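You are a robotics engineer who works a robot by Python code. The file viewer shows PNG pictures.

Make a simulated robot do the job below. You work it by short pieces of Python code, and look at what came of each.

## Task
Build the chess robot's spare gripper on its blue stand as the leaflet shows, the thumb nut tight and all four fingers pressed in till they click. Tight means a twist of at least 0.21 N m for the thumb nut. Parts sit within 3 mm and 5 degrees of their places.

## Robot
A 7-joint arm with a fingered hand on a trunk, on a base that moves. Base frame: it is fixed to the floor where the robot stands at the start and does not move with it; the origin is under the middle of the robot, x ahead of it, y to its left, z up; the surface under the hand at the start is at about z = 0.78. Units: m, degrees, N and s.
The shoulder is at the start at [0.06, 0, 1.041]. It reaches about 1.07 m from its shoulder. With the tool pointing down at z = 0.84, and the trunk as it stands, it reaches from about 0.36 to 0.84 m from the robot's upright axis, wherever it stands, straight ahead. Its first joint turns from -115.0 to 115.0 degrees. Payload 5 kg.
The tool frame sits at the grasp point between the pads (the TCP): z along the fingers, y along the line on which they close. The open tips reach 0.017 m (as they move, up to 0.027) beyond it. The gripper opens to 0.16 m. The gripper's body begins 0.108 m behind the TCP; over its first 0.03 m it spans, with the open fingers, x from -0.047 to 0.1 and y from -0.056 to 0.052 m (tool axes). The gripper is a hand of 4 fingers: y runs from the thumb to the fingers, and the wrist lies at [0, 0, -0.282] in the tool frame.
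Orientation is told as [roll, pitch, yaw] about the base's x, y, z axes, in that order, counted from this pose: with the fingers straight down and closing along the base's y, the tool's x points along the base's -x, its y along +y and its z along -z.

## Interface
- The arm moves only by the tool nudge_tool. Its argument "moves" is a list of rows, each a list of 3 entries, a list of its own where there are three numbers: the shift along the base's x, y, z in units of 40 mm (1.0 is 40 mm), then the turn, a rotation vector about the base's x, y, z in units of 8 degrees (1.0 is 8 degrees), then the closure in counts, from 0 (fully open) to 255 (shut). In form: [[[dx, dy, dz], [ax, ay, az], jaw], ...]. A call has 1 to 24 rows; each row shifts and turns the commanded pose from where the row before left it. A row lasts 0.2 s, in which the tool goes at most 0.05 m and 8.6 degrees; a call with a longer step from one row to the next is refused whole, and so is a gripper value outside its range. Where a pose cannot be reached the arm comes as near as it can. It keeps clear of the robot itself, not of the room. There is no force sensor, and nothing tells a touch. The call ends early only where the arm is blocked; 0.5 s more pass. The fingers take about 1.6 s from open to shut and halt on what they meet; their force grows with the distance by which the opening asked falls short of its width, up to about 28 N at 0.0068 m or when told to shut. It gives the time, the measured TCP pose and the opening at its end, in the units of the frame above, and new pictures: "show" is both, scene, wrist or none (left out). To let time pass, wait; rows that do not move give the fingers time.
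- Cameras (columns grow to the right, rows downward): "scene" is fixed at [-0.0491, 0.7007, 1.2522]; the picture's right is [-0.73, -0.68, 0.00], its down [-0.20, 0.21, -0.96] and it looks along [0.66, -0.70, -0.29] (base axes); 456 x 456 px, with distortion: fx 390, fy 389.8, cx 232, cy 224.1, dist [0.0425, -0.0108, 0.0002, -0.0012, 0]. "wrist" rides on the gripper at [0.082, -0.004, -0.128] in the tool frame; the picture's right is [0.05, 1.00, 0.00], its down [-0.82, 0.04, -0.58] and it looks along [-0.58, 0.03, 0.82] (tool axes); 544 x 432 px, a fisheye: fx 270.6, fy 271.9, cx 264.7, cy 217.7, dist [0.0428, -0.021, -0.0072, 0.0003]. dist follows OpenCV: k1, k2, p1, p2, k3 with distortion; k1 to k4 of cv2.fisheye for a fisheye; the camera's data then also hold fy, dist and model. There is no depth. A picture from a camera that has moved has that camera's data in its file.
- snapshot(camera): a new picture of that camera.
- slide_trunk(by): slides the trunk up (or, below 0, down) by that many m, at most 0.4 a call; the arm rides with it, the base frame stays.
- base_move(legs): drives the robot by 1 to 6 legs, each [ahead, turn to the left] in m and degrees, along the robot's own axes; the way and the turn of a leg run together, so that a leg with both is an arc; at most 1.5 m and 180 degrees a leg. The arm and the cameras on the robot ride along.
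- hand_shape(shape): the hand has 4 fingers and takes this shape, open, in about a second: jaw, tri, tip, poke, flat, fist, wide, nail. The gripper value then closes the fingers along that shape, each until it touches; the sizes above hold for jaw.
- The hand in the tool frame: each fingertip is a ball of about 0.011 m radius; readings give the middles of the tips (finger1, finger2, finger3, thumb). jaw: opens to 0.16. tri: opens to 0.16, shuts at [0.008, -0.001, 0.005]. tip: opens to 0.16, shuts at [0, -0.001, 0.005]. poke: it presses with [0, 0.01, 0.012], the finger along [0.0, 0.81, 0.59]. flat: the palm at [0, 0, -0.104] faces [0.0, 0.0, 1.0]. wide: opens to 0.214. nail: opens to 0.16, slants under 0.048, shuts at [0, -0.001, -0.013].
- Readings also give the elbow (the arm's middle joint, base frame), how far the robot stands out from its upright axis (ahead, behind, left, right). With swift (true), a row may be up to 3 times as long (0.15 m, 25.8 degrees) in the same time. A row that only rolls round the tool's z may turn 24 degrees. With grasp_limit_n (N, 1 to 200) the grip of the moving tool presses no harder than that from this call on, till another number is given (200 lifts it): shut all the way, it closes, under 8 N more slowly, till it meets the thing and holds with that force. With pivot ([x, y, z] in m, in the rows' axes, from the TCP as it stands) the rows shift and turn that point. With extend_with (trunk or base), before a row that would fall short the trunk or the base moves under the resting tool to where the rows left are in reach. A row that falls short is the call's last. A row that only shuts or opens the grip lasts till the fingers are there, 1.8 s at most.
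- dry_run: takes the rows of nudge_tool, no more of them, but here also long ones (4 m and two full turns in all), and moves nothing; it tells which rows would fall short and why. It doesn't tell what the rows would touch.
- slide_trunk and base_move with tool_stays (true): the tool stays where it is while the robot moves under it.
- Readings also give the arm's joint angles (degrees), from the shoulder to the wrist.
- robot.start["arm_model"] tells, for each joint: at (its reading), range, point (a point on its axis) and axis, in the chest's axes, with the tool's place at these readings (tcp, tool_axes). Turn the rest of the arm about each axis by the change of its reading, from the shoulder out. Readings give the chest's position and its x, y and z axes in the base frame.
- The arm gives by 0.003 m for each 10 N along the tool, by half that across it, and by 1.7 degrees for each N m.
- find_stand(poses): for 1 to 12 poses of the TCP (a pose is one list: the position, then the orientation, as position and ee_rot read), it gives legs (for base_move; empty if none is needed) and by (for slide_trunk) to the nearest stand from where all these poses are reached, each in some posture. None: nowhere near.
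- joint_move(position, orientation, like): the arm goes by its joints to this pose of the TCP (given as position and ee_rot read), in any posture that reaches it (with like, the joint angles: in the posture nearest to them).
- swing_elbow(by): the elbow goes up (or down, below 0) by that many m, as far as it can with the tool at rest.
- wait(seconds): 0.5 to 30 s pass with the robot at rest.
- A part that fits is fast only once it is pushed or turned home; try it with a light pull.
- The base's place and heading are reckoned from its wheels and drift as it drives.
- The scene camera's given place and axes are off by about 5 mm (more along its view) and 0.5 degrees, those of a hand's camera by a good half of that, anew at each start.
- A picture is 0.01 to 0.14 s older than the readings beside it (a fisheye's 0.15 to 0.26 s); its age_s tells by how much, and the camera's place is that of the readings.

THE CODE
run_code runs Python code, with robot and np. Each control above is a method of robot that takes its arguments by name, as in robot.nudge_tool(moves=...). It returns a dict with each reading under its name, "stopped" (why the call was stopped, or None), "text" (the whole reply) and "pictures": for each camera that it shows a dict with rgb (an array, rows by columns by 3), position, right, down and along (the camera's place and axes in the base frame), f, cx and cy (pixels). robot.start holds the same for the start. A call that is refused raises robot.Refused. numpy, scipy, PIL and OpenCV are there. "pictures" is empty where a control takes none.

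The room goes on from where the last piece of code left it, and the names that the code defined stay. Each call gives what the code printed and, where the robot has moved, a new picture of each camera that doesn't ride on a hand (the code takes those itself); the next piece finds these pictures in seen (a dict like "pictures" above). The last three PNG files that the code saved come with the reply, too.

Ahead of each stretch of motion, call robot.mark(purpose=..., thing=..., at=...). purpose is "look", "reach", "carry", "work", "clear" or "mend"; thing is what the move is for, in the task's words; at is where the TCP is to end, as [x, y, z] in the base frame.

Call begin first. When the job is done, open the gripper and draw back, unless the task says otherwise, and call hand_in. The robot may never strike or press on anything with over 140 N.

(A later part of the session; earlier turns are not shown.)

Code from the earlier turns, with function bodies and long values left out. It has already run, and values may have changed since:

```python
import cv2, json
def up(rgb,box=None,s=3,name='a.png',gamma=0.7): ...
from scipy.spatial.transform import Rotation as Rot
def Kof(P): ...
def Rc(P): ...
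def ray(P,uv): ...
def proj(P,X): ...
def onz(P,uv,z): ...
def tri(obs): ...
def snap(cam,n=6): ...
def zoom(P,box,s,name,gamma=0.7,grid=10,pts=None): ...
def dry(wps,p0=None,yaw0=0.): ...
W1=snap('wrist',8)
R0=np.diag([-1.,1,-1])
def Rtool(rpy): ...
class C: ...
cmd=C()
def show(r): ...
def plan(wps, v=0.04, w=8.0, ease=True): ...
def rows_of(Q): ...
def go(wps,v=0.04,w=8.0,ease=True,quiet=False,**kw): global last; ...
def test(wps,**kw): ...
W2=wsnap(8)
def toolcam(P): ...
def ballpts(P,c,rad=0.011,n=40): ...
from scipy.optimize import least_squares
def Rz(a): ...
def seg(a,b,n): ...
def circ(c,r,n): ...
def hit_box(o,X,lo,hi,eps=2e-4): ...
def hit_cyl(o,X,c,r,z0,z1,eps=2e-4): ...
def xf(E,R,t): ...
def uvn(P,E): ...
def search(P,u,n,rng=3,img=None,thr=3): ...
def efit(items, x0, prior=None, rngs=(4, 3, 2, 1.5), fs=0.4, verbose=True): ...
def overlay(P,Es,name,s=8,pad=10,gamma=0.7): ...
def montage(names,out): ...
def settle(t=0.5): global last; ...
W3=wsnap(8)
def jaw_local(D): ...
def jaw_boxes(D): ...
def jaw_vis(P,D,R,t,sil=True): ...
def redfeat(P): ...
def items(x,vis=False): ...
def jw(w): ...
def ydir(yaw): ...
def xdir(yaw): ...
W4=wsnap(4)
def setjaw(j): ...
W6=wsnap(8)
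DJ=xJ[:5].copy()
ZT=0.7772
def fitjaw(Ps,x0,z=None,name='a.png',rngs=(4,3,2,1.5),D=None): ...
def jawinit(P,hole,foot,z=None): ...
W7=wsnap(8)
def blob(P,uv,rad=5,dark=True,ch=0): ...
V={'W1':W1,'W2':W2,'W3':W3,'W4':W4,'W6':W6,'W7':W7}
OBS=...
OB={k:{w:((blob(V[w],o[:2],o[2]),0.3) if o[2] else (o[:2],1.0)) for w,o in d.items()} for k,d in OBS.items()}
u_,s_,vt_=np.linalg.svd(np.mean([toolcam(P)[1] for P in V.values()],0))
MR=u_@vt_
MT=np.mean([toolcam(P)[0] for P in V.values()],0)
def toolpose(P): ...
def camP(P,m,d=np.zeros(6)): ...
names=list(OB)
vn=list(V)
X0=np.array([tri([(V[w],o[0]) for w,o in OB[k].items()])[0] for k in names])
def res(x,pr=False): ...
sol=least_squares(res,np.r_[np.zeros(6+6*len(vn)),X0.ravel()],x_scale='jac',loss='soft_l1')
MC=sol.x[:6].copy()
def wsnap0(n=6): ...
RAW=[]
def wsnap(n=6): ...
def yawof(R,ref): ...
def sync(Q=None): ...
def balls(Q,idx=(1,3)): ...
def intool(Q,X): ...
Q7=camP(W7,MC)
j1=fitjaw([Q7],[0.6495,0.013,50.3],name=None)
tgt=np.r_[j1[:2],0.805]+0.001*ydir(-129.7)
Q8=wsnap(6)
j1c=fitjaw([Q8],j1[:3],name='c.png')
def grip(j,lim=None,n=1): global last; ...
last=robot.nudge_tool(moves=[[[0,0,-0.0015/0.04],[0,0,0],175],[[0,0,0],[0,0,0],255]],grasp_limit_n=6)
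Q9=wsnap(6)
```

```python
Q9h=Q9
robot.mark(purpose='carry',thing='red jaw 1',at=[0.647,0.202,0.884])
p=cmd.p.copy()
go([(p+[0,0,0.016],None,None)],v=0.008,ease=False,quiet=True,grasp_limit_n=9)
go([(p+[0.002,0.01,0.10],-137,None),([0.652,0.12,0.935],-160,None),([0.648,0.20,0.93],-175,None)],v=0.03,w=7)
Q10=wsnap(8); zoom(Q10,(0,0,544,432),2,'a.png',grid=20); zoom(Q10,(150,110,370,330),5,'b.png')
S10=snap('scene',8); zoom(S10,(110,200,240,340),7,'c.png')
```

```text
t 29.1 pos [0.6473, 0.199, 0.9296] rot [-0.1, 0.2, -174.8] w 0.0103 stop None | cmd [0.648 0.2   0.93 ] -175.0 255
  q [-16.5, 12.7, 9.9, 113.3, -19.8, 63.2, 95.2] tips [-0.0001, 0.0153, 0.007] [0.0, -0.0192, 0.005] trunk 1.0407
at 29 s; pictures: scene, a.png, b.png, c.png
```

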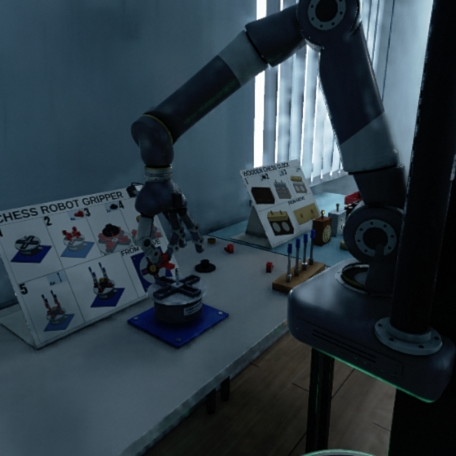

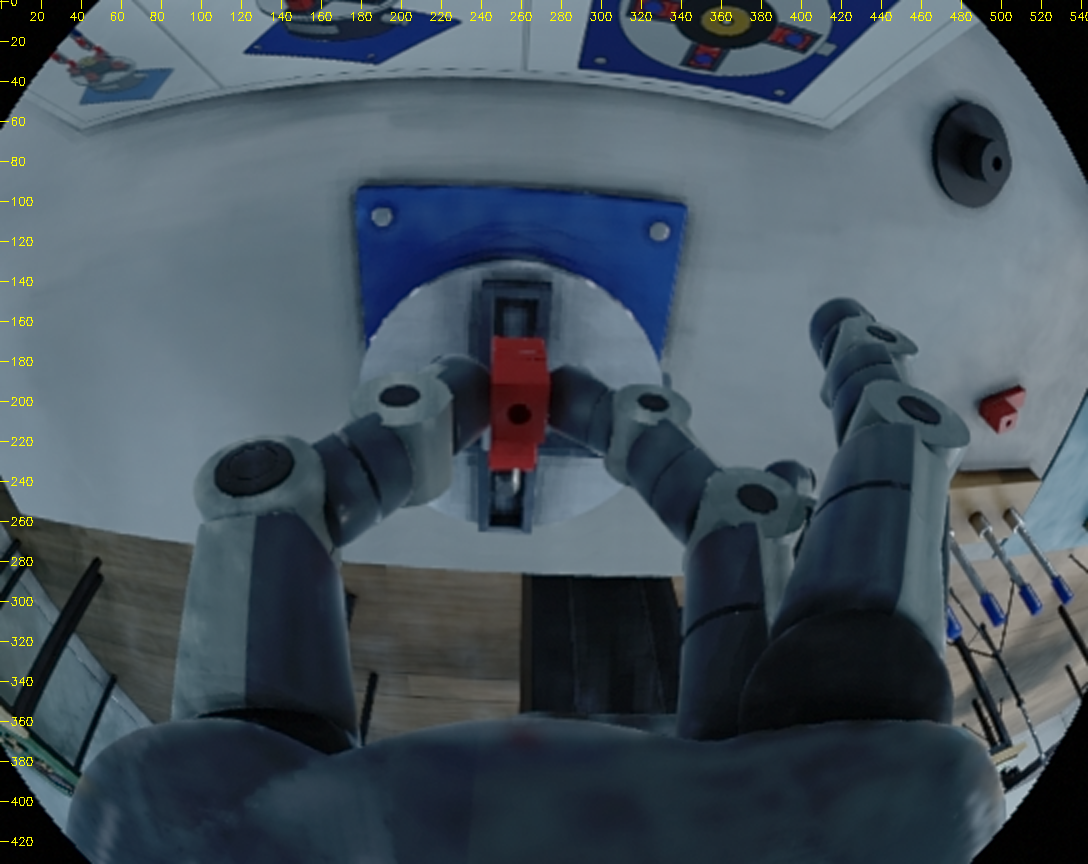

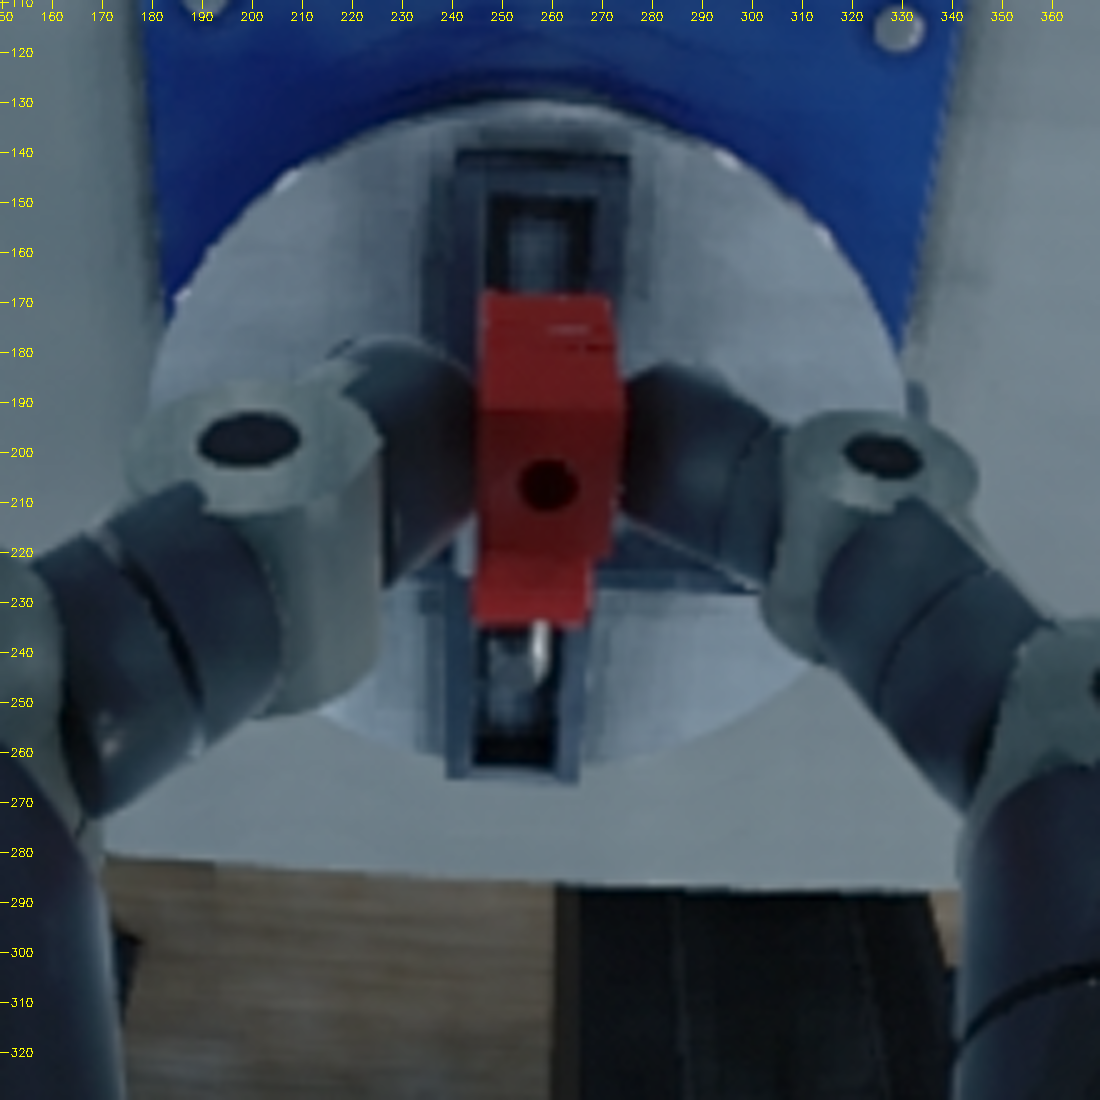

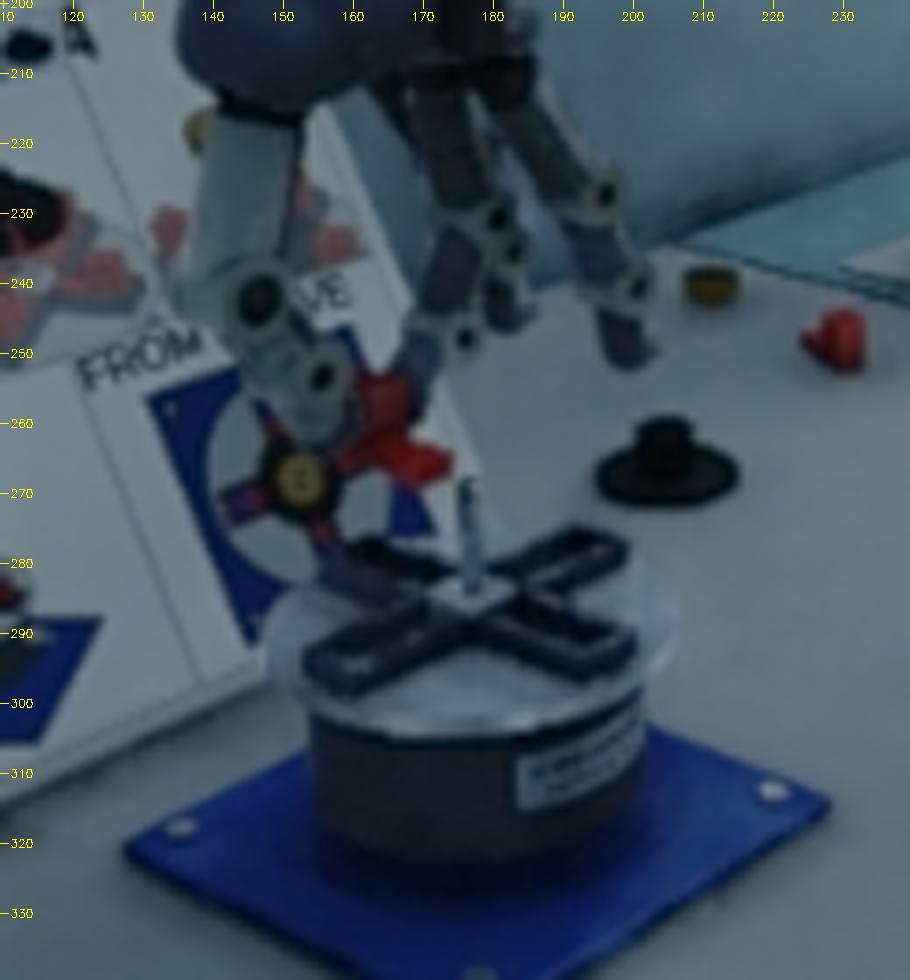

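```python
print(last['fingertips'])
Q2=camP(W2,MC)
# stand model: cx,cy,yaw,ztop, slot half width, slot outer r, rail half width, rail outer r, hub half, plate r, plate z, stud r, stud top
def stand_local(s):
    zt,sw,sr,rw,rr,hh,pr,pz,ur,uz=s[3:13]; E=[];T=[]
    for k in range(4):
        e=[seg((hh+.002,sw,zt),(sr,sw,zt),12),seg((hh+.002,-sw,zt),(sr,-sw,zt),12),seg((sr,-sw,zt),(sr,sw,zt),8),
           seg((rw+.002,rw,zt),(rr,rw,zt),12),seg((rw+.002,-rw,zt),(rr,-rw,zt),12),seg((rr,-rw,zt),(rr,rw,zt),8),seg((hh,-sw,zt),(hh,sw,zt),6)]
        E.append(xf(np.vstack(e),Rz(90*k),np.zeros(3)))
    E.append(circ((0,0,pz),pr,90))
    return np.vstack(E)
def stand_E(s): return xf(stand_local(s),Rz(s[2]),np.r_[s[:2],0])
print(tri([(Q2,(452,167)),(Q10,(257,247))]), tri([(Q2,(418,196)),(Q10,(268.7,149))]), tri([(Q2,(428.5,196)),(Q10,(247,148.5))]), tri([(Q2,(438,101.5)),(Q10,(261,262.5))]), tri([(Q2,(450.5,103.5)),(Q10,(244,262))]))
s0=np.array([0.6,0.198,5,0.867,0.0085,0.059,0.013,0.064,0.0115,0.071,0.858,0.003,0.903])
overlay(Q10,[stand_E(s0)],'a.png'); overlay(Q2,[stand_E(s0)],'b.png')
```

```text
[[0.0302, 0.0951, 0.0051], [-0.0001, 0.0153, 0.007], [-0.0299, 0.0955, 0.0054], [0.0, -0.0192, 0.005]]
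(array([0.5993, 0.1946, 0.9087]), [array([ 0.2, -0.1]), array([ 0.3, -0.2])]) (array([0.6588, 0.1949, 0.8676]), [array([ 0., -0.]), array([ 0., -0.])]) (array([0.6572, 0.2107, 0.8679]), [array([ 0.2, -0.1]), array([ 0.2, -0.2])]) (array([0.5427, 0.1846, 0.8662]), [array([ 0.1, -0. ]), array([ 0.1, -0. ])]) (array([0.5412, 0.2014, 0.8668]), [array([-0.1,  0. ]), array([-0.1,  0.1])])
at 29 s; pictures: a.png, b.png
```

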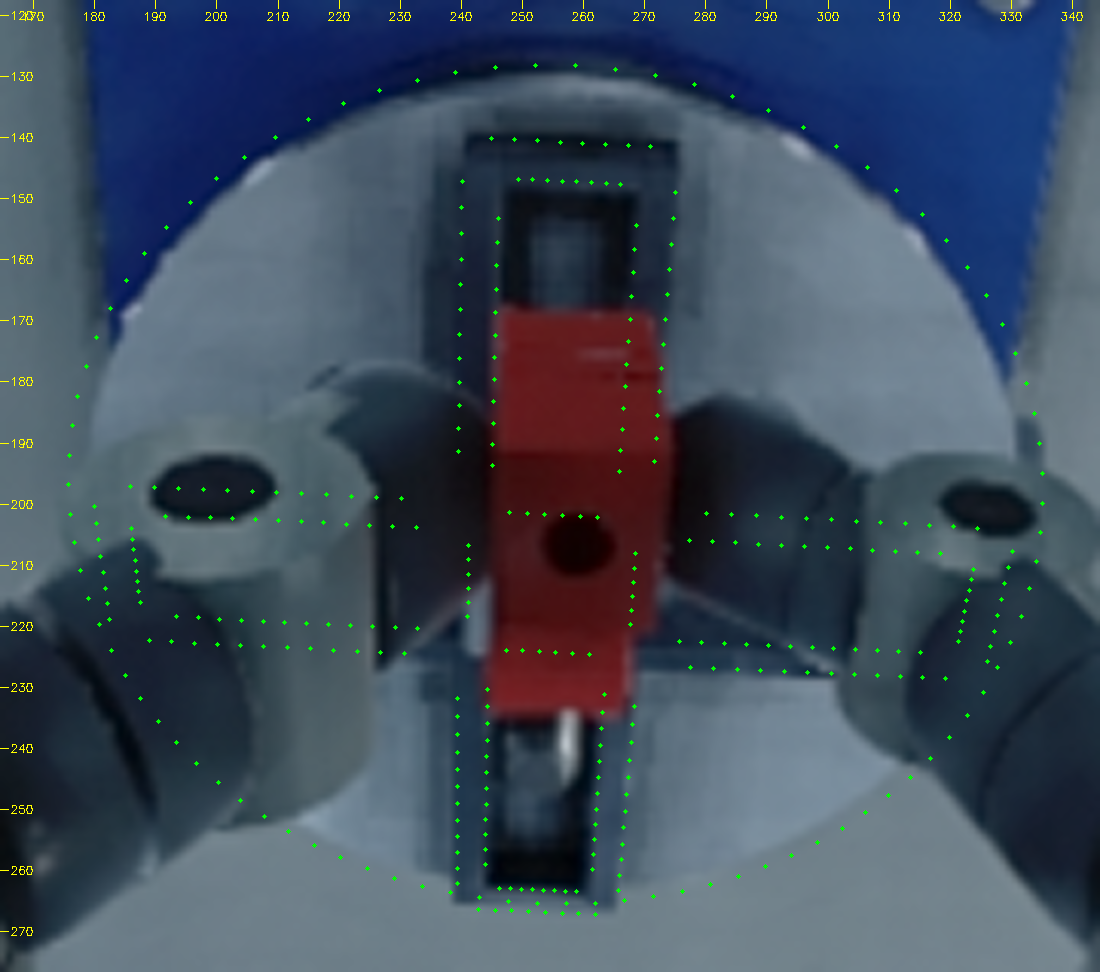

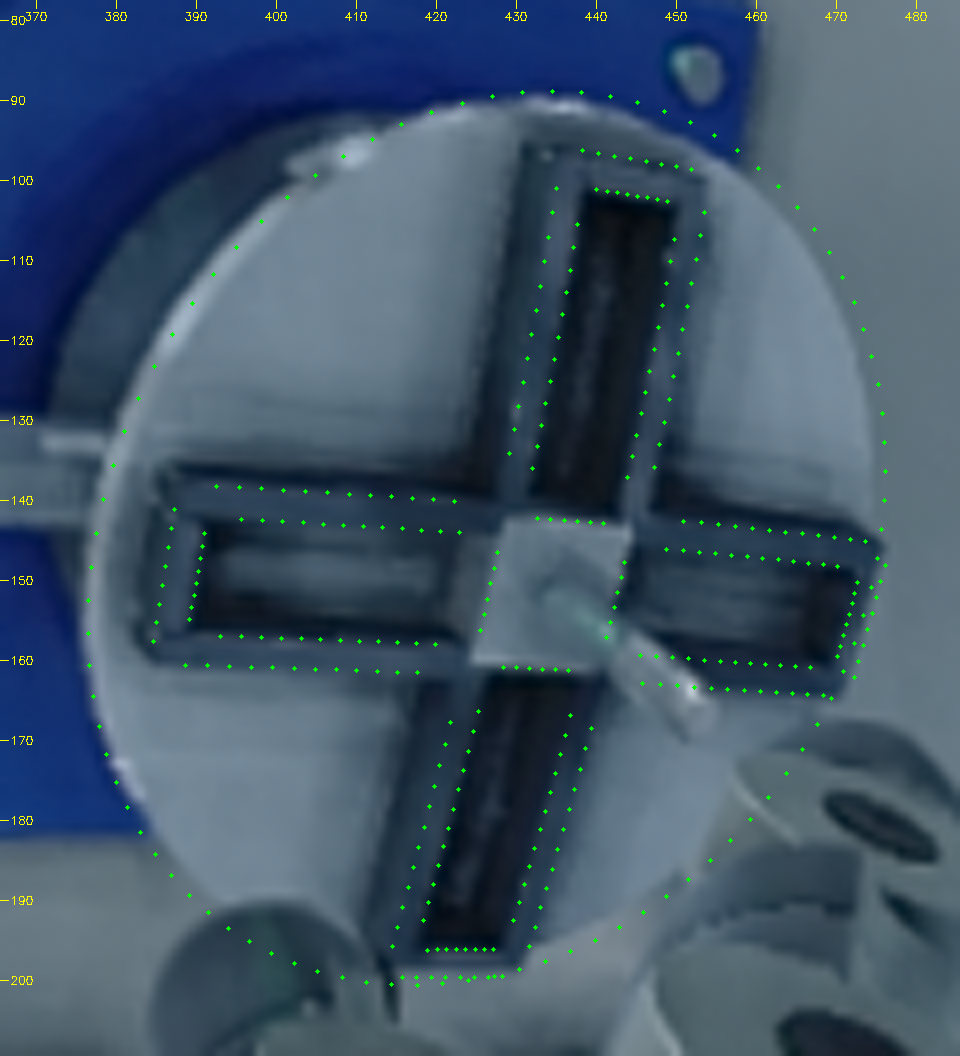

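```python
def polymask(polys,dil=2):
    m=np.zeros((432,544),np.uint8)
    for p in polys: cv2.fillPoly(m,[np.array(p,np.int32)],1)
    return cv2.dilate(m,np.ones((2*dil+1,2*dil+1),np.uint8))>0
THUMB=[(244,186),(232,177),(215,180),(176,195),(172,212),(100,218),(85,360),(180,365),(170,275),(195,255),(226,248),(226,228),(244,212)]
FING=[(274,186),(283,181),(305,193),(345,197),(362,232),(404,232),(404,148),(490,148),(500,365),(338,365),(340,272),(314,243),(300,228),(274,213)]
PALM=[(0,355),(544,355),(544,432),(0,432)]
Q10['mask']=polymask([THUMB,FING,PALM,[(243,166),(276,166),(276,236),(261,236),(261,250),(254,250),(254,236),(243,236)]])
Q2['mask']=polymask([[(383,200),(395,189),(415,195),(416,215),(440,200),(456,172),(470,165),(500,175),(500,260),(383,260)],[(433,150),(440,149),(458,165),(450,172),(432,156)]])
def stand_items(Qs):
    def items(x,vis=False):
        out=[]
        for i,Q in enumerate(Qs):
            E=stand_E(x[:13]); E[:,:3]+=x[13+3*i:16+3*i]
            if vis:
                v=np.ones(len(E),bool); L=stand_local(x[:13]); o=Rz(x[2]).T@(Q['position']-np.r_[x[:2],0])
                # outer rail edges only where they are silhouettes (wall turned away); plate rim only on its far side
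                for k in range(4):
                    ok=Rz(90*k).T@o; b=70*k
                    if ok[1]>x[6]: v[b+32:b+44]=False
                    if ok[1]<-x[6]: v[b+44:b+56]=False
                    if ok[0]>x[7]: v[b+56:b+64]=False
                rim=L[280:,:3]; v[280:]=((o[:2]-rim[:,:2])*rim[:,:2]).sum(1)<0
                for k in range(4):
                    ok=Rz(90*k).T@o; v[280:]&=~hit_box(ok,rim@Rz(90*k),(0,-x[6]-.002,x[10]),(x[7]+.002,x[6]+.002,x[3]+.002))
                out.append(v)
            else: out.append((Q,E))
        return out
    return items
it=stand_items([Q2,Q10]); s0[9]=0.068
x,sd=efit(it,np.r_[s0,np.zeros(6)],prior=lambda x:np.r_[x[13:]/0.0005,(x[11:13]-s0[11:13])/0.001],rngs=(2.5,2,1.5,1.2)); print(x,sd)
ST=x[:13].copy()
for i,((P,E),v) in enumerate(zip(it(x),it(x,True))): overlay(P,[E[v]],'ab'[i]+'.png')
def fitheld(Q,x0,name='c.png',pri=(3,3,0.0015)):
    # x: post-bottom position in the tool frame, rotation vector (deg) from the nominal; flip: foot away from camera
    flip=x0[6]; Rn=np.diag([1.,-1,-1]) if flip else np.diag([-1.,1,-1]); Qq={k:v for k,v in Q.items() if k!='mask'}
    def pose(x): 
        R=Q['tR']@Rot.from_rotvec(np.radians(x[3:6])).as_matrix()@Rn
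        return R,Q['tp']+Q['tR']@x[:3]-R@np.array([0,0,DJ[2]])
    def items(x,vis=False):
        R,t=pose(x)
        if vis:
            v=jaw_vis(Qq,DJ,R,t); L=jaw_local(DJ); top=(L[:,2]>DJ[2]-1e-6)
            return [np.r_[v|top,np.ones(16,bool)]]
        return [(Qq,xf(np.vstack([jaw_local(DJ),circ((0,0,DJ[2]),HR,16)]),R,t))]
    x,sd=efit(items,x0[:6],prior=lambda x:np.r_[x[3]/pri[0],x[4]/pri[1],(x[2]-x0[2])/pri[2]],rngs=(3,2,1.5,1.2))
    if name: overlay(Qq,[items(x)[0][1][items(x,True)[0]]],name,s=11,pad=14)
    print('held',x,sd); return x,pose(x)
HR=0.003
hx,(Rh,th)=fitheld(Q10,np.r_[0.0013,-0.0005,-0.001,0,0,0,1])
```

```text
n [199, 103] med [0.1, 0.14]
[ 0.5994  0.1978  5.0469  0.8669  0.0084  0.0589  0.0136  0.0626  0.0117
  0.0685  0.8569  0.003   0.903   0.0005 -0.0003  0.0006 -0.0005  0.0003
 -0.0006] [0.0004 0.0004 0.0584 0.0006 0.0001 0.0002 0.0001 0.0002 0.0001 0.0002
 0.0007 0.001  0.001  0.0004 0.0004 0.0004 0.0004 0.0004 0.0004]
n [104] med [0.22]
held [ 0.0012  0.0003 -0.0023  2.8415  1.3348  0.4273] [0.0003 0.0001 0.0004 0.2275 0.2315 0.1809]
at 29 s; pictures: a.png, b.png, c.png
```

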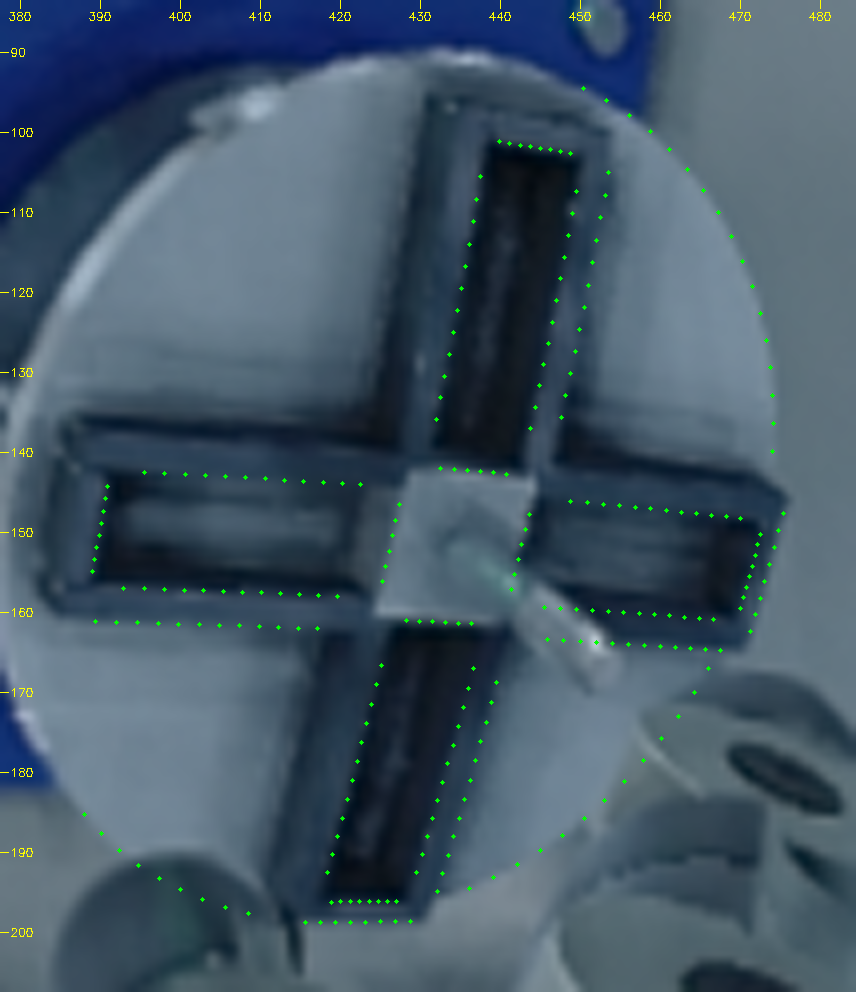

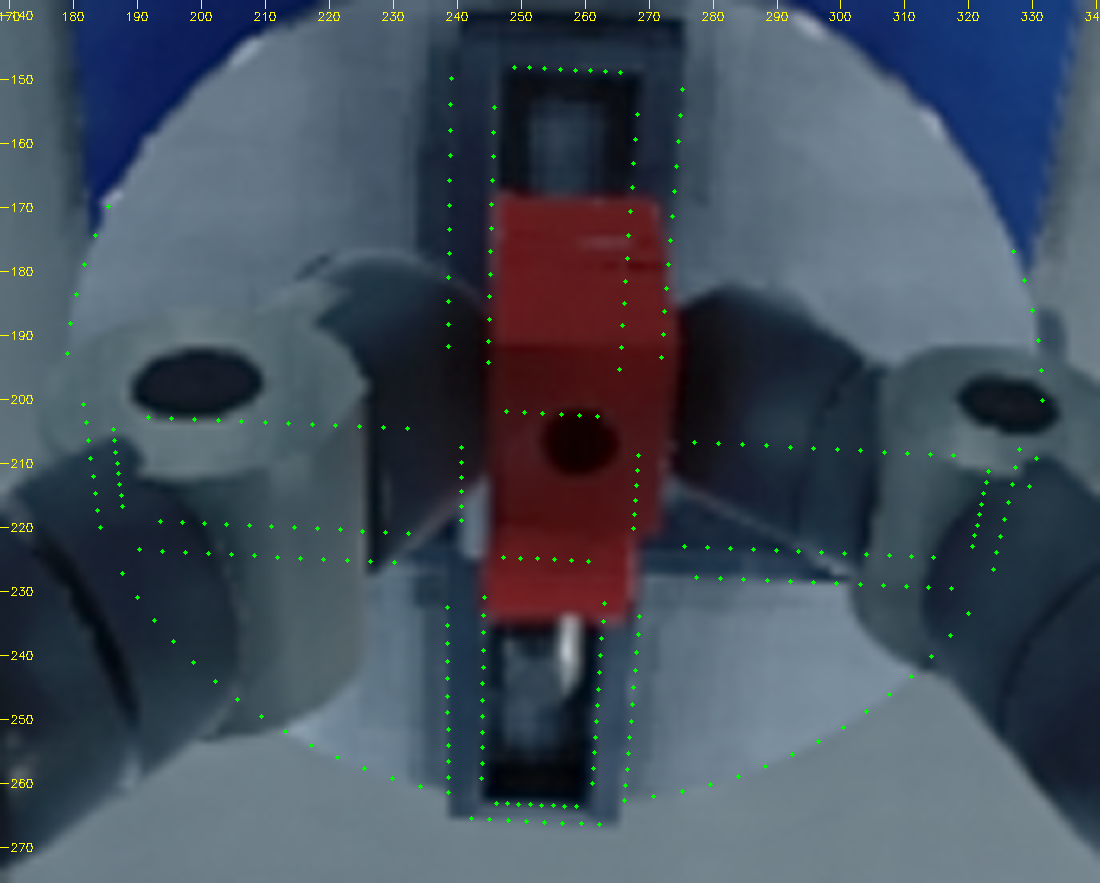

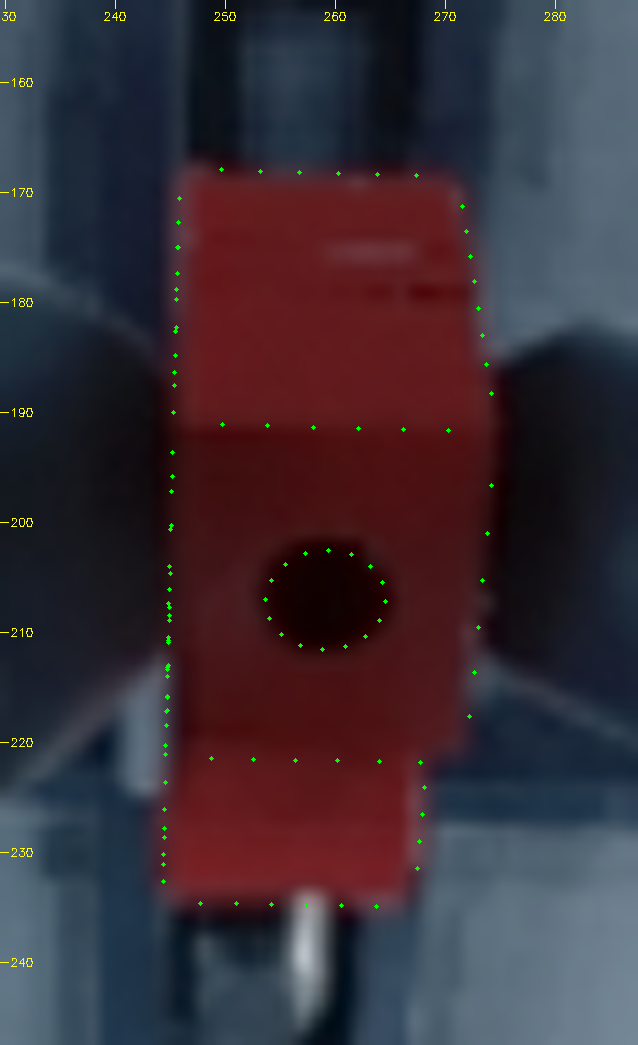

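```python
def jaw_local(D):
    a,w,H,Lf,hf,a1,hr=D; w=w/2; E=[]
    for s in (1,-1):
        E+=[seg((-a1,s*w,H),(a,s*w,H),6),seg((a if s>0 else -a1,-w,H),(a if s>0 else -a1,w,H),6),seg((a,s*w,0),(a,s*w,H),8),seg((-a1,s*w,hf),(-a1,s*w,H),6),
            seg((-Lf,s*w,hf),(-a1,s*w,hf),10),seg((-Lf,s*w,0),(a,s*w,0),14),seg((-Lf,s*w,0),(-Lf,s*w,hf),3)]
    E+=[seg((-Lf,-w,hf),(-Lf,w,hf),8),seg((-Lf,-w,0),(-Lf,w,0),8),seg((a,-w,0),(a,w,0),8),circ((0,0,H),hr,16)]
    return np.vstack(E)
def jaw_boxes(D):
    a,w,H,Lf,hf,a1,hr=D; return [((-a1,-w/2,0),(a,w/2,H)),((-Lf,-w/2,0),(a,w/2,hf))]
def jaw_vis(P,D,R,t,sil=True):
    E=jaw_local(D); o=R.T@(P['position']-t); X=E[:,:3]; B=jaw_boxes(D)
    occ=lambda X,e: np.any([hit_box(o,X,*b,eps=e) for b in B],0)
    v=~occ(X,2e-5)
    n=np.cross(X-o,E[:,3:]); n/=np.linalg.norm(n,axis=1,keepdims=True); far=lambda X:o+(X-o)*2
    s=occ(far(X+n*1e-4),0)^occ(far(X-n*1e-4),0)
    return v&(s|(X[:,2]>D[2]-1e-6))
Q3,Q4,Q6,Q1=[camP(P,MC) for P in (W3,W4,W6,W1)]
views=[(Q3,0),(Q2,0),(Q1,0),(Q3,1),(Q4,1),(Q2,1),(Q1,1),(Q6,2),(Q7,2),(Q8,2)]; qs=[Q1,Q2,Q3,Q4,Q6,Q7,Q8]
def items(x,vis=False):
    D=x[:7]; out=[]
    for P,j in views:
        i=[id(q) for q in qs].index(id(P)); p=x[7+3*j:10+3*j]; t=np.r_[p[0],p[1],x[16]]+x[17+3*i:20+3*i]; R=Rz(p[2])
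        out.append(jaw_vis(P,D,R,t) if vis else (P,xf(jaw_local(D),R,t)))
    return out
x0=np.r_[0.0101,0.0156,0.027,0.0352,0.0094,0.0098,0.0033,0.6268,-0.0822,32.5,0.6182,-0.1714,118,0.6498,0.013,50.2,0.7777,np.zeros(21)]
x,sd=efit(items,x0,prior=lambda x:x[17:]/0.0005,rngs=(3,2,1.5,1.2)); print(x[:17],sd[:17],x[17:].reshape(-1,3))
L=items(x);Vv=items(x,True)
for i,k in enumerate((0,4,7,8,9)): overlay(L[k][0],[L[k][1][Vv[k]]],f't{i}.png',s=7)
montage([f't{i}.png' for i in range(5)],'a.png')
xJ2=x.copy()
```

```text
n [86, 80, 86, 88, 87, 110, 88, 87, 83, 77] med [0.21, 0.2, 0.15, 0.16, 0.2, 0.21, 0.15, 0.17, 0.19, 0.19]
[  0.0098   0.0157   0.0275   0.0355   0.0087   0.01     0.0032   0.6267
  -0.0822  32.3827   0.6179  -0.1713 117.7851   0.6496   0.013   50.0303
   0.7772] [0.0001 0.0001 0.0002 0.0001 0.0003 0.0001 0.     0.0003 0.0003 0.1853
 0.0003 0.0003 0.1348 0.0003 0.0003 0.1126 0.0005] [[-0.0001  0.0002  0.0001]
 [-0.0002 -0.0001 -0.    ]
 [ 0.0005  0.      0.0006]
 [-0.0002 -0.     -0.0007]
 [-0.0002  0.0003  0.0002]
 [-0.0001 -0.0003 -0.    ]
 [ 0.0003  0.     -0.0002]]
at 29 s; pictures: t3.png, t4.png, a.png
```

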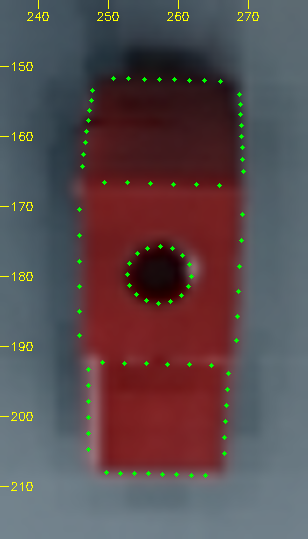

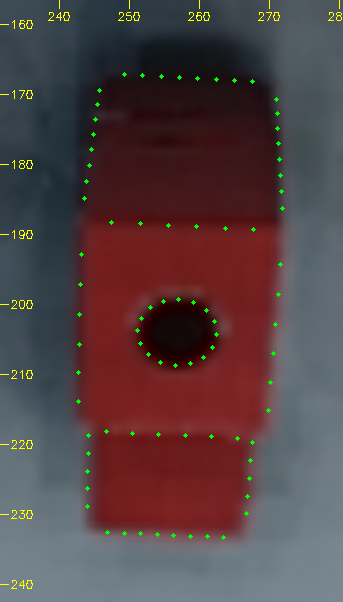

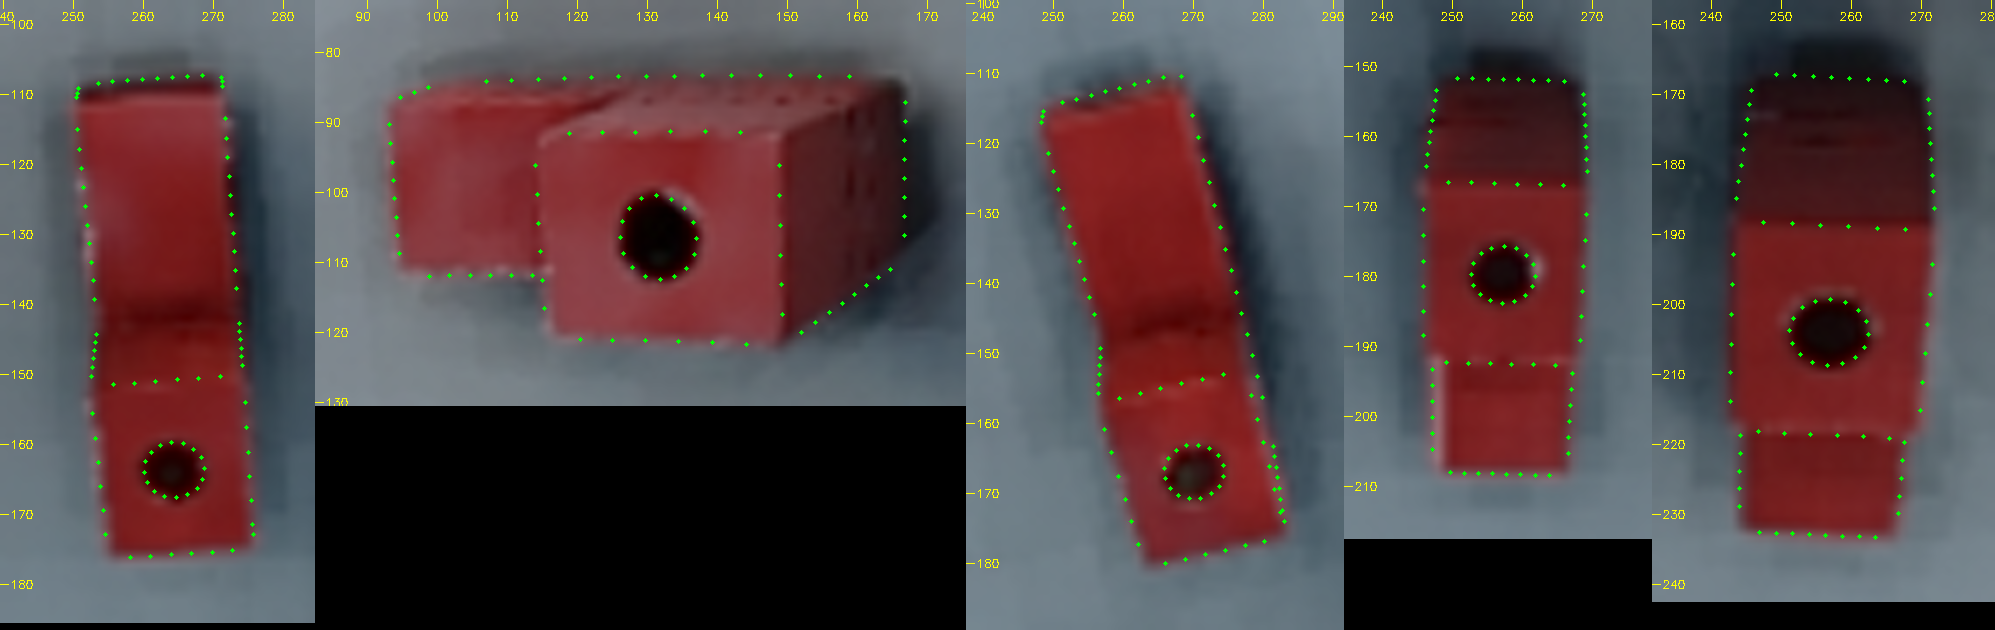

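```python
DJ=xJ2[:7].copy(); ZT=xJ2[16]
cmd.t=np.zeros(2)
def Rof(yaw,t): return Rot.from_rotvec(np.radians([t[0],t[1],0])).as_matrix()@Rz(yaw)@R0
def split(R,ref):
    z=-R[:,2]; ax=np.cross([0,0,1],z); s=np.linalg.norm(ax); rv=ax/s*np.arcsin(s) if s>1e-9 else np.zeros(3)
    return yawof(Rot.from_rotvec(-rv).as_matrix()@R,ref),np.degrees(rv[:2])
def plan(wps,v=0.04,w=8.0,ease=True):
    P=[np.r_[cmd.p,cmd.yaw,cmd.j,cmd.t]]
    for x in wps:
        t=x[3] if len(x)>3 and x[3] is not None else P[-1][5:7]
        P.append(np.r_[x[0], P[-1][3] if x[1] is None else x[1], P[-1][4] if x[2] is None else x[2],t])
    P=np.array(P); d=np.diff(P,axis=0)
    L=np.maximum(np.maximum(np.linalg.norm(d[:,:3],axis=1)/v,np.linalg.norm(d[:,[3,5,6]],axis=1)/w),1e-3); s=np.r_[0,np.cumsum(L)]
    n=int(np.ceil(s[-1]-1e-6))
    if ease and n>=3: n+=1; wt=np.ones(n); wt[0]=wt[-1]=0.5
    else: n=max(n,1); wt=np.ones(n)
    u=np.r_[0,np.cumsum(wt)]/wt.sum()*s[-1]
    Q=np.stack([np.interp(u,s,P[:,k]) for k in range(7)],1)
    Q[1:,4]=P[np.clip(np.searchsorted(s,u[1:]-1e-9),1,len(P)-1),4]   # the opening changes in one step, at the start of its leg
    return Q
def rows_of(Q):
    rows=[]
    for a,b in zip(Q[:-1],Q[1:]):
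        rv=np.degrees(Rot.from_matrix(Rof(b[3],b[5:7])@Rof(a[3],a[5:7]).T).as_rotvec())
        rows.append([[float(k) for k in (b[:3]-a[:3])/0.04],[float(k) for k in rv/8],int(round(b[4]))])
    return rows
def go(wps,v=0.04,w=8.0,ease=True,quiet=False,**kw):
    global last
    Q=plan(wps,v,w,ease); rows=rows_of(Q)
    for i in range(0,len(rows),24):
        r=robot.nudge_tool(moves=rows[i:i+24],**kw); last=r
        k=min(i+24,len(rows)); cmd.p=Q[k,:3].copy(); cmd.yaw=Q[k,3]; cmd.j=int(round(Q[k,4])); cmd.t=Q[k,5:7].copy()
        if r['stopped']: print('STOPPED',r['text']); raise RuntimeError('stopped')
    if not quiet: show(r)
    return r
def test(wps):
    Q=plan(wps,0.15,40,False); return robot.dry_run(moves=rows_of(Q))['text']
def sync(Q=None):
    p,R=(np.array(last['position'],float),Rtool(last['ee_rot'])) if Q is None else (Q['tp'].copy(),Q['tR'])
    y,t=split(R,cmd.yaw); print('sync',np.round((p-cmd.p)*1000,1),round(y-cmd.yaw,2),np.round(t-cmd.t,2)); cmd.p=p; cmd.yaw=y; cmd.t=t
def show(r):
    print('t',r['clock'],'pos',r['position'],'rot',r['ee_rot'],'w',r['width'],'stop',r['stopped'],'| cmd',np.round(cmd.p,4),round(cmd.yaw,1),np.round(cmd.t,1),cmd.j)
    print('  q',r['joint angles'],'tips',r['fingertips'],'trunk',r['chest position'][2])
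def fitheld(Q,x0,name='c.png',pri=(3,2,0.0002)):
    flip=x0[6]; Rn=np.diag([1.,-1,-1]) if flip else np.diag([-1.,1,-1]); Qq={k:v for k,v in Q.items() if k!='mask'}
    def pose(x): 
        R=Q['tR']@Rot.from_rotvec(np.radians(x[3:6])).as_matrix()@Rn
        return R,Q['tp']+Q['tR']@x[:3]-R@np.array([0,0,DJ[2]])
    def items(x,vis=False):
        R,t=pose(x)
        return [jaw_vis(Qq,DJ,R,t)] if vis else [(Qq,xf(jaw_local(DJ),R,t))]
    x,sd=efit(items,x0[:6],prior=lambda x:np.r_[x[3]/pri[0],x[4]/pri[1],(x[2]-x0[2])/pri[2]],rngs=(3,2,1.5,1.2))
    if name: overlay(Qq,[items(x)[0][1][items(x,True)[0]]],name,s=11,pad=14)
    print('held',x); return x,pose(x)
def fitstand(Q,name='b.png',zs=0.0003,extra=None):
    it=stand_items([Q])
    def items(d,vis=False):
        s=ST.copy(); s[2]+=d[3]; return it(np.r_[s,d[:3]],vis)
    d,sd=efit(items,np.zeros(4),prior=lambda d:np.r_[d[:2]/0.002,d[2]/zs,d[3]/0.3],rngs=(3,2,1.5,1.2))
    if name: overlay(Q,[items(d)[0][1][items(d,True)[0]]],name)
    print('stand shift',d); return d
RP=(ST[5]+ST[8])/2+(DJ[3]-DJ[0])/2; print('post radius',RP)
def slotpose(k,d=np.zeros(4)):
    a=ST[2]+d[3]+90*k; return Rz(a),np.r_[ST[:2]+d[:2],ST[3]+d[2]]+Rz(a)[:,0]*RP
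def handfor(Q,Rh,th,Rg,tg):
    dR=Rg@Rh.T; R=dR@Q['tR']; p=tg+dR@(Q['tp']-th); y,t=split(R,cmd.yaw); return p,y,t
def jawerr(Rh,th,Rg,tg):
    print('jaw in slot frame: post',np.round(Rg.T@(th-tg)*1000,2),'toe',np.round(Rg.T@(th+Rh@[-DJ[3],0,0]-tg)*1000+[DJ[3]*1000,0,0],2),'rot',np.round(np.degrees(Rot.from_matrix(Rg.T@Rh).as_rotvec()),2))
hx,(Rh,th)=fitheld(Q10,np.r_[0.001,0.0003,-0.001,2.8,0,0,1],name=None)
d=fitstand(Q10,name=None); Rg,tg=slotpose(0,d); jawerr(Rh,th,Rg,tg)
sync(Q10); p,y,t=handfor(Q10,Rh,th,Rg,tg+[0,0,0.005]); print(p,y,t)
go([(p+[0,0,0.012],y,None,t),(p,y,None,t)],v=0.01,w=2)
Q11=wsnap(8); Q11['mask']=Q10['mask']
hx,(Rh,th)=fitheld(Q11,np.r_[hx[:2],-0.001,hx[3:6],1]); d=fitstand(Q11); Rg,tg=slotpose(0,d); jawerr(Rh,th,Rg,tg)
```

```text
post radius 0.048148146425037355
n [109] med [0.23]
held [ 0.0009  0.0003 -0.0012  2.798   1.0895  0.4546]
n [103] med [0.15]
stand shift [-0.0004  0.0003 -0.0005 -0.0201]
jaw in slot frame: post [ 1.7  -1.66 37.4 ] toe [ 1.71 -1.51 36.59] rot [ 2.87 -1.3  -0.2 ]
sync [-0.7 -0.4  0.1] 0.27 [ 0.09 -0.21]
[0.646  0.2025 0.8977] -174.51850617357107 [-2.886   0.8286]
t 30.5 pos [0.6466, 0.2023, 0.8978] rot [2.7, -1.2, -174.7] w 0.0103 stop None | cmd [0.646  0.2025 0.8977] -174.5 [-2.9  0.8] 255
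  q [-16.3, 17.1, 12.3, 113.0, -23.6, 61.7, 100.5] tips [[0.0302, 0.0951, 0.0051], [-0.0001, 0.0153, 0.007], [-0.0299, 0.0955, 0.0054], [0.0, -0.0192, 0.005]] trunk 1.0406
n [105] med [0.14]
held [ 0.0008  0.0004 -0.001   2.6472  1.2115  0.6221]
n [128] med [0.23]
stand shift [ 0.0005  0.     -0.0006 -0.0634]
jaw in slot frame: post [-0.27  1.3   5.65] toe [-0.27  1.53  5.66] rot [-0.03  0.02 -0.37]
at 30 s; pictures: scene, c.png, b.png
```

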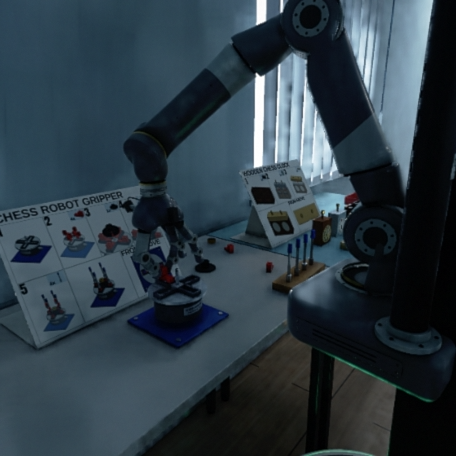

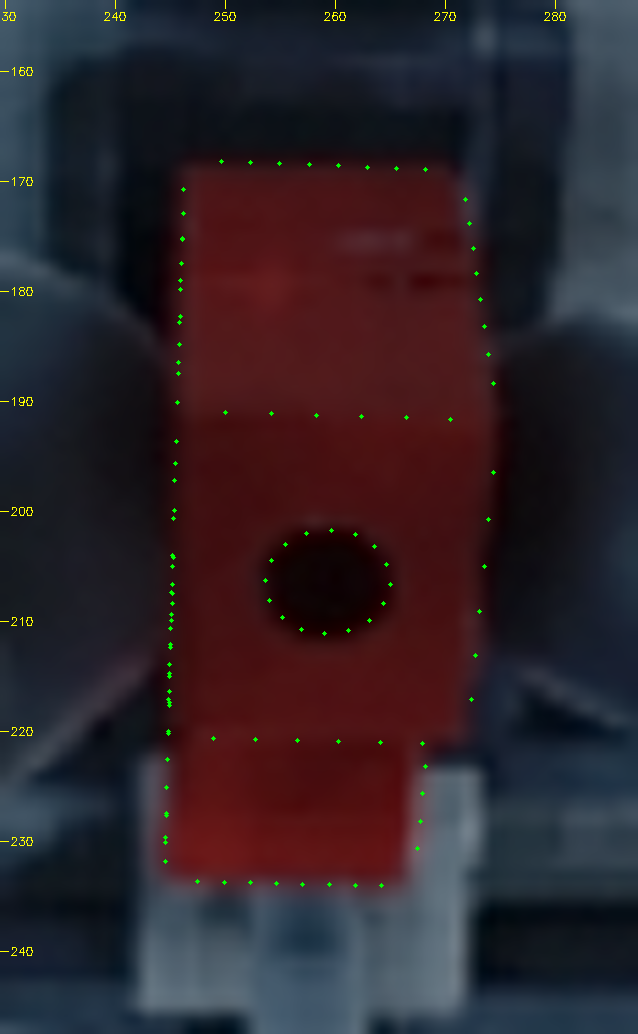

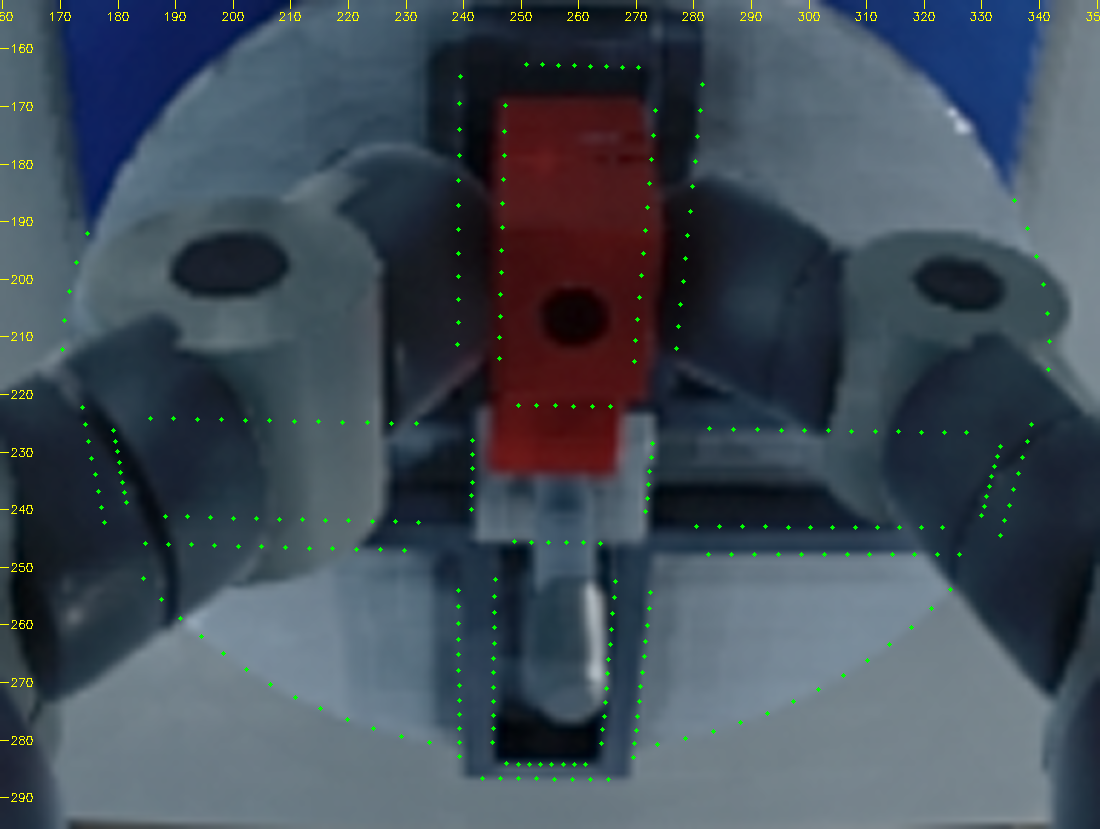

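```python
def stretch(P,box,s,name,lo=0,hi=90,pts=None):
    Q=dict(P); Q['rgb']=np.clip((P['rgb']-lo)/(hi-lo)*255,0,255); zoom(Q,box,s,name,gamma=0.8,pts=pts)
Q11b=wsnap(16); Q11['rgb']=(Q11['rgb']+2*Q11b['rgb'])/3
stretch(Q11,(225,145,295,195),15,'a.png',0,60)
stretch(Q10,(225,135,295,185),15,'b.png',0,60)
s=ST.copy(); s[2]+=d[3]; E=stand_E(s); E[:,:3]+=d[:3]
stretch(Q11,(225,145,295,195),15,'c.png',0,60,pts=proj(Q11,E[:,:3]))
```

```text
at 30 s; pictures: a.png, b.png, c.png
```

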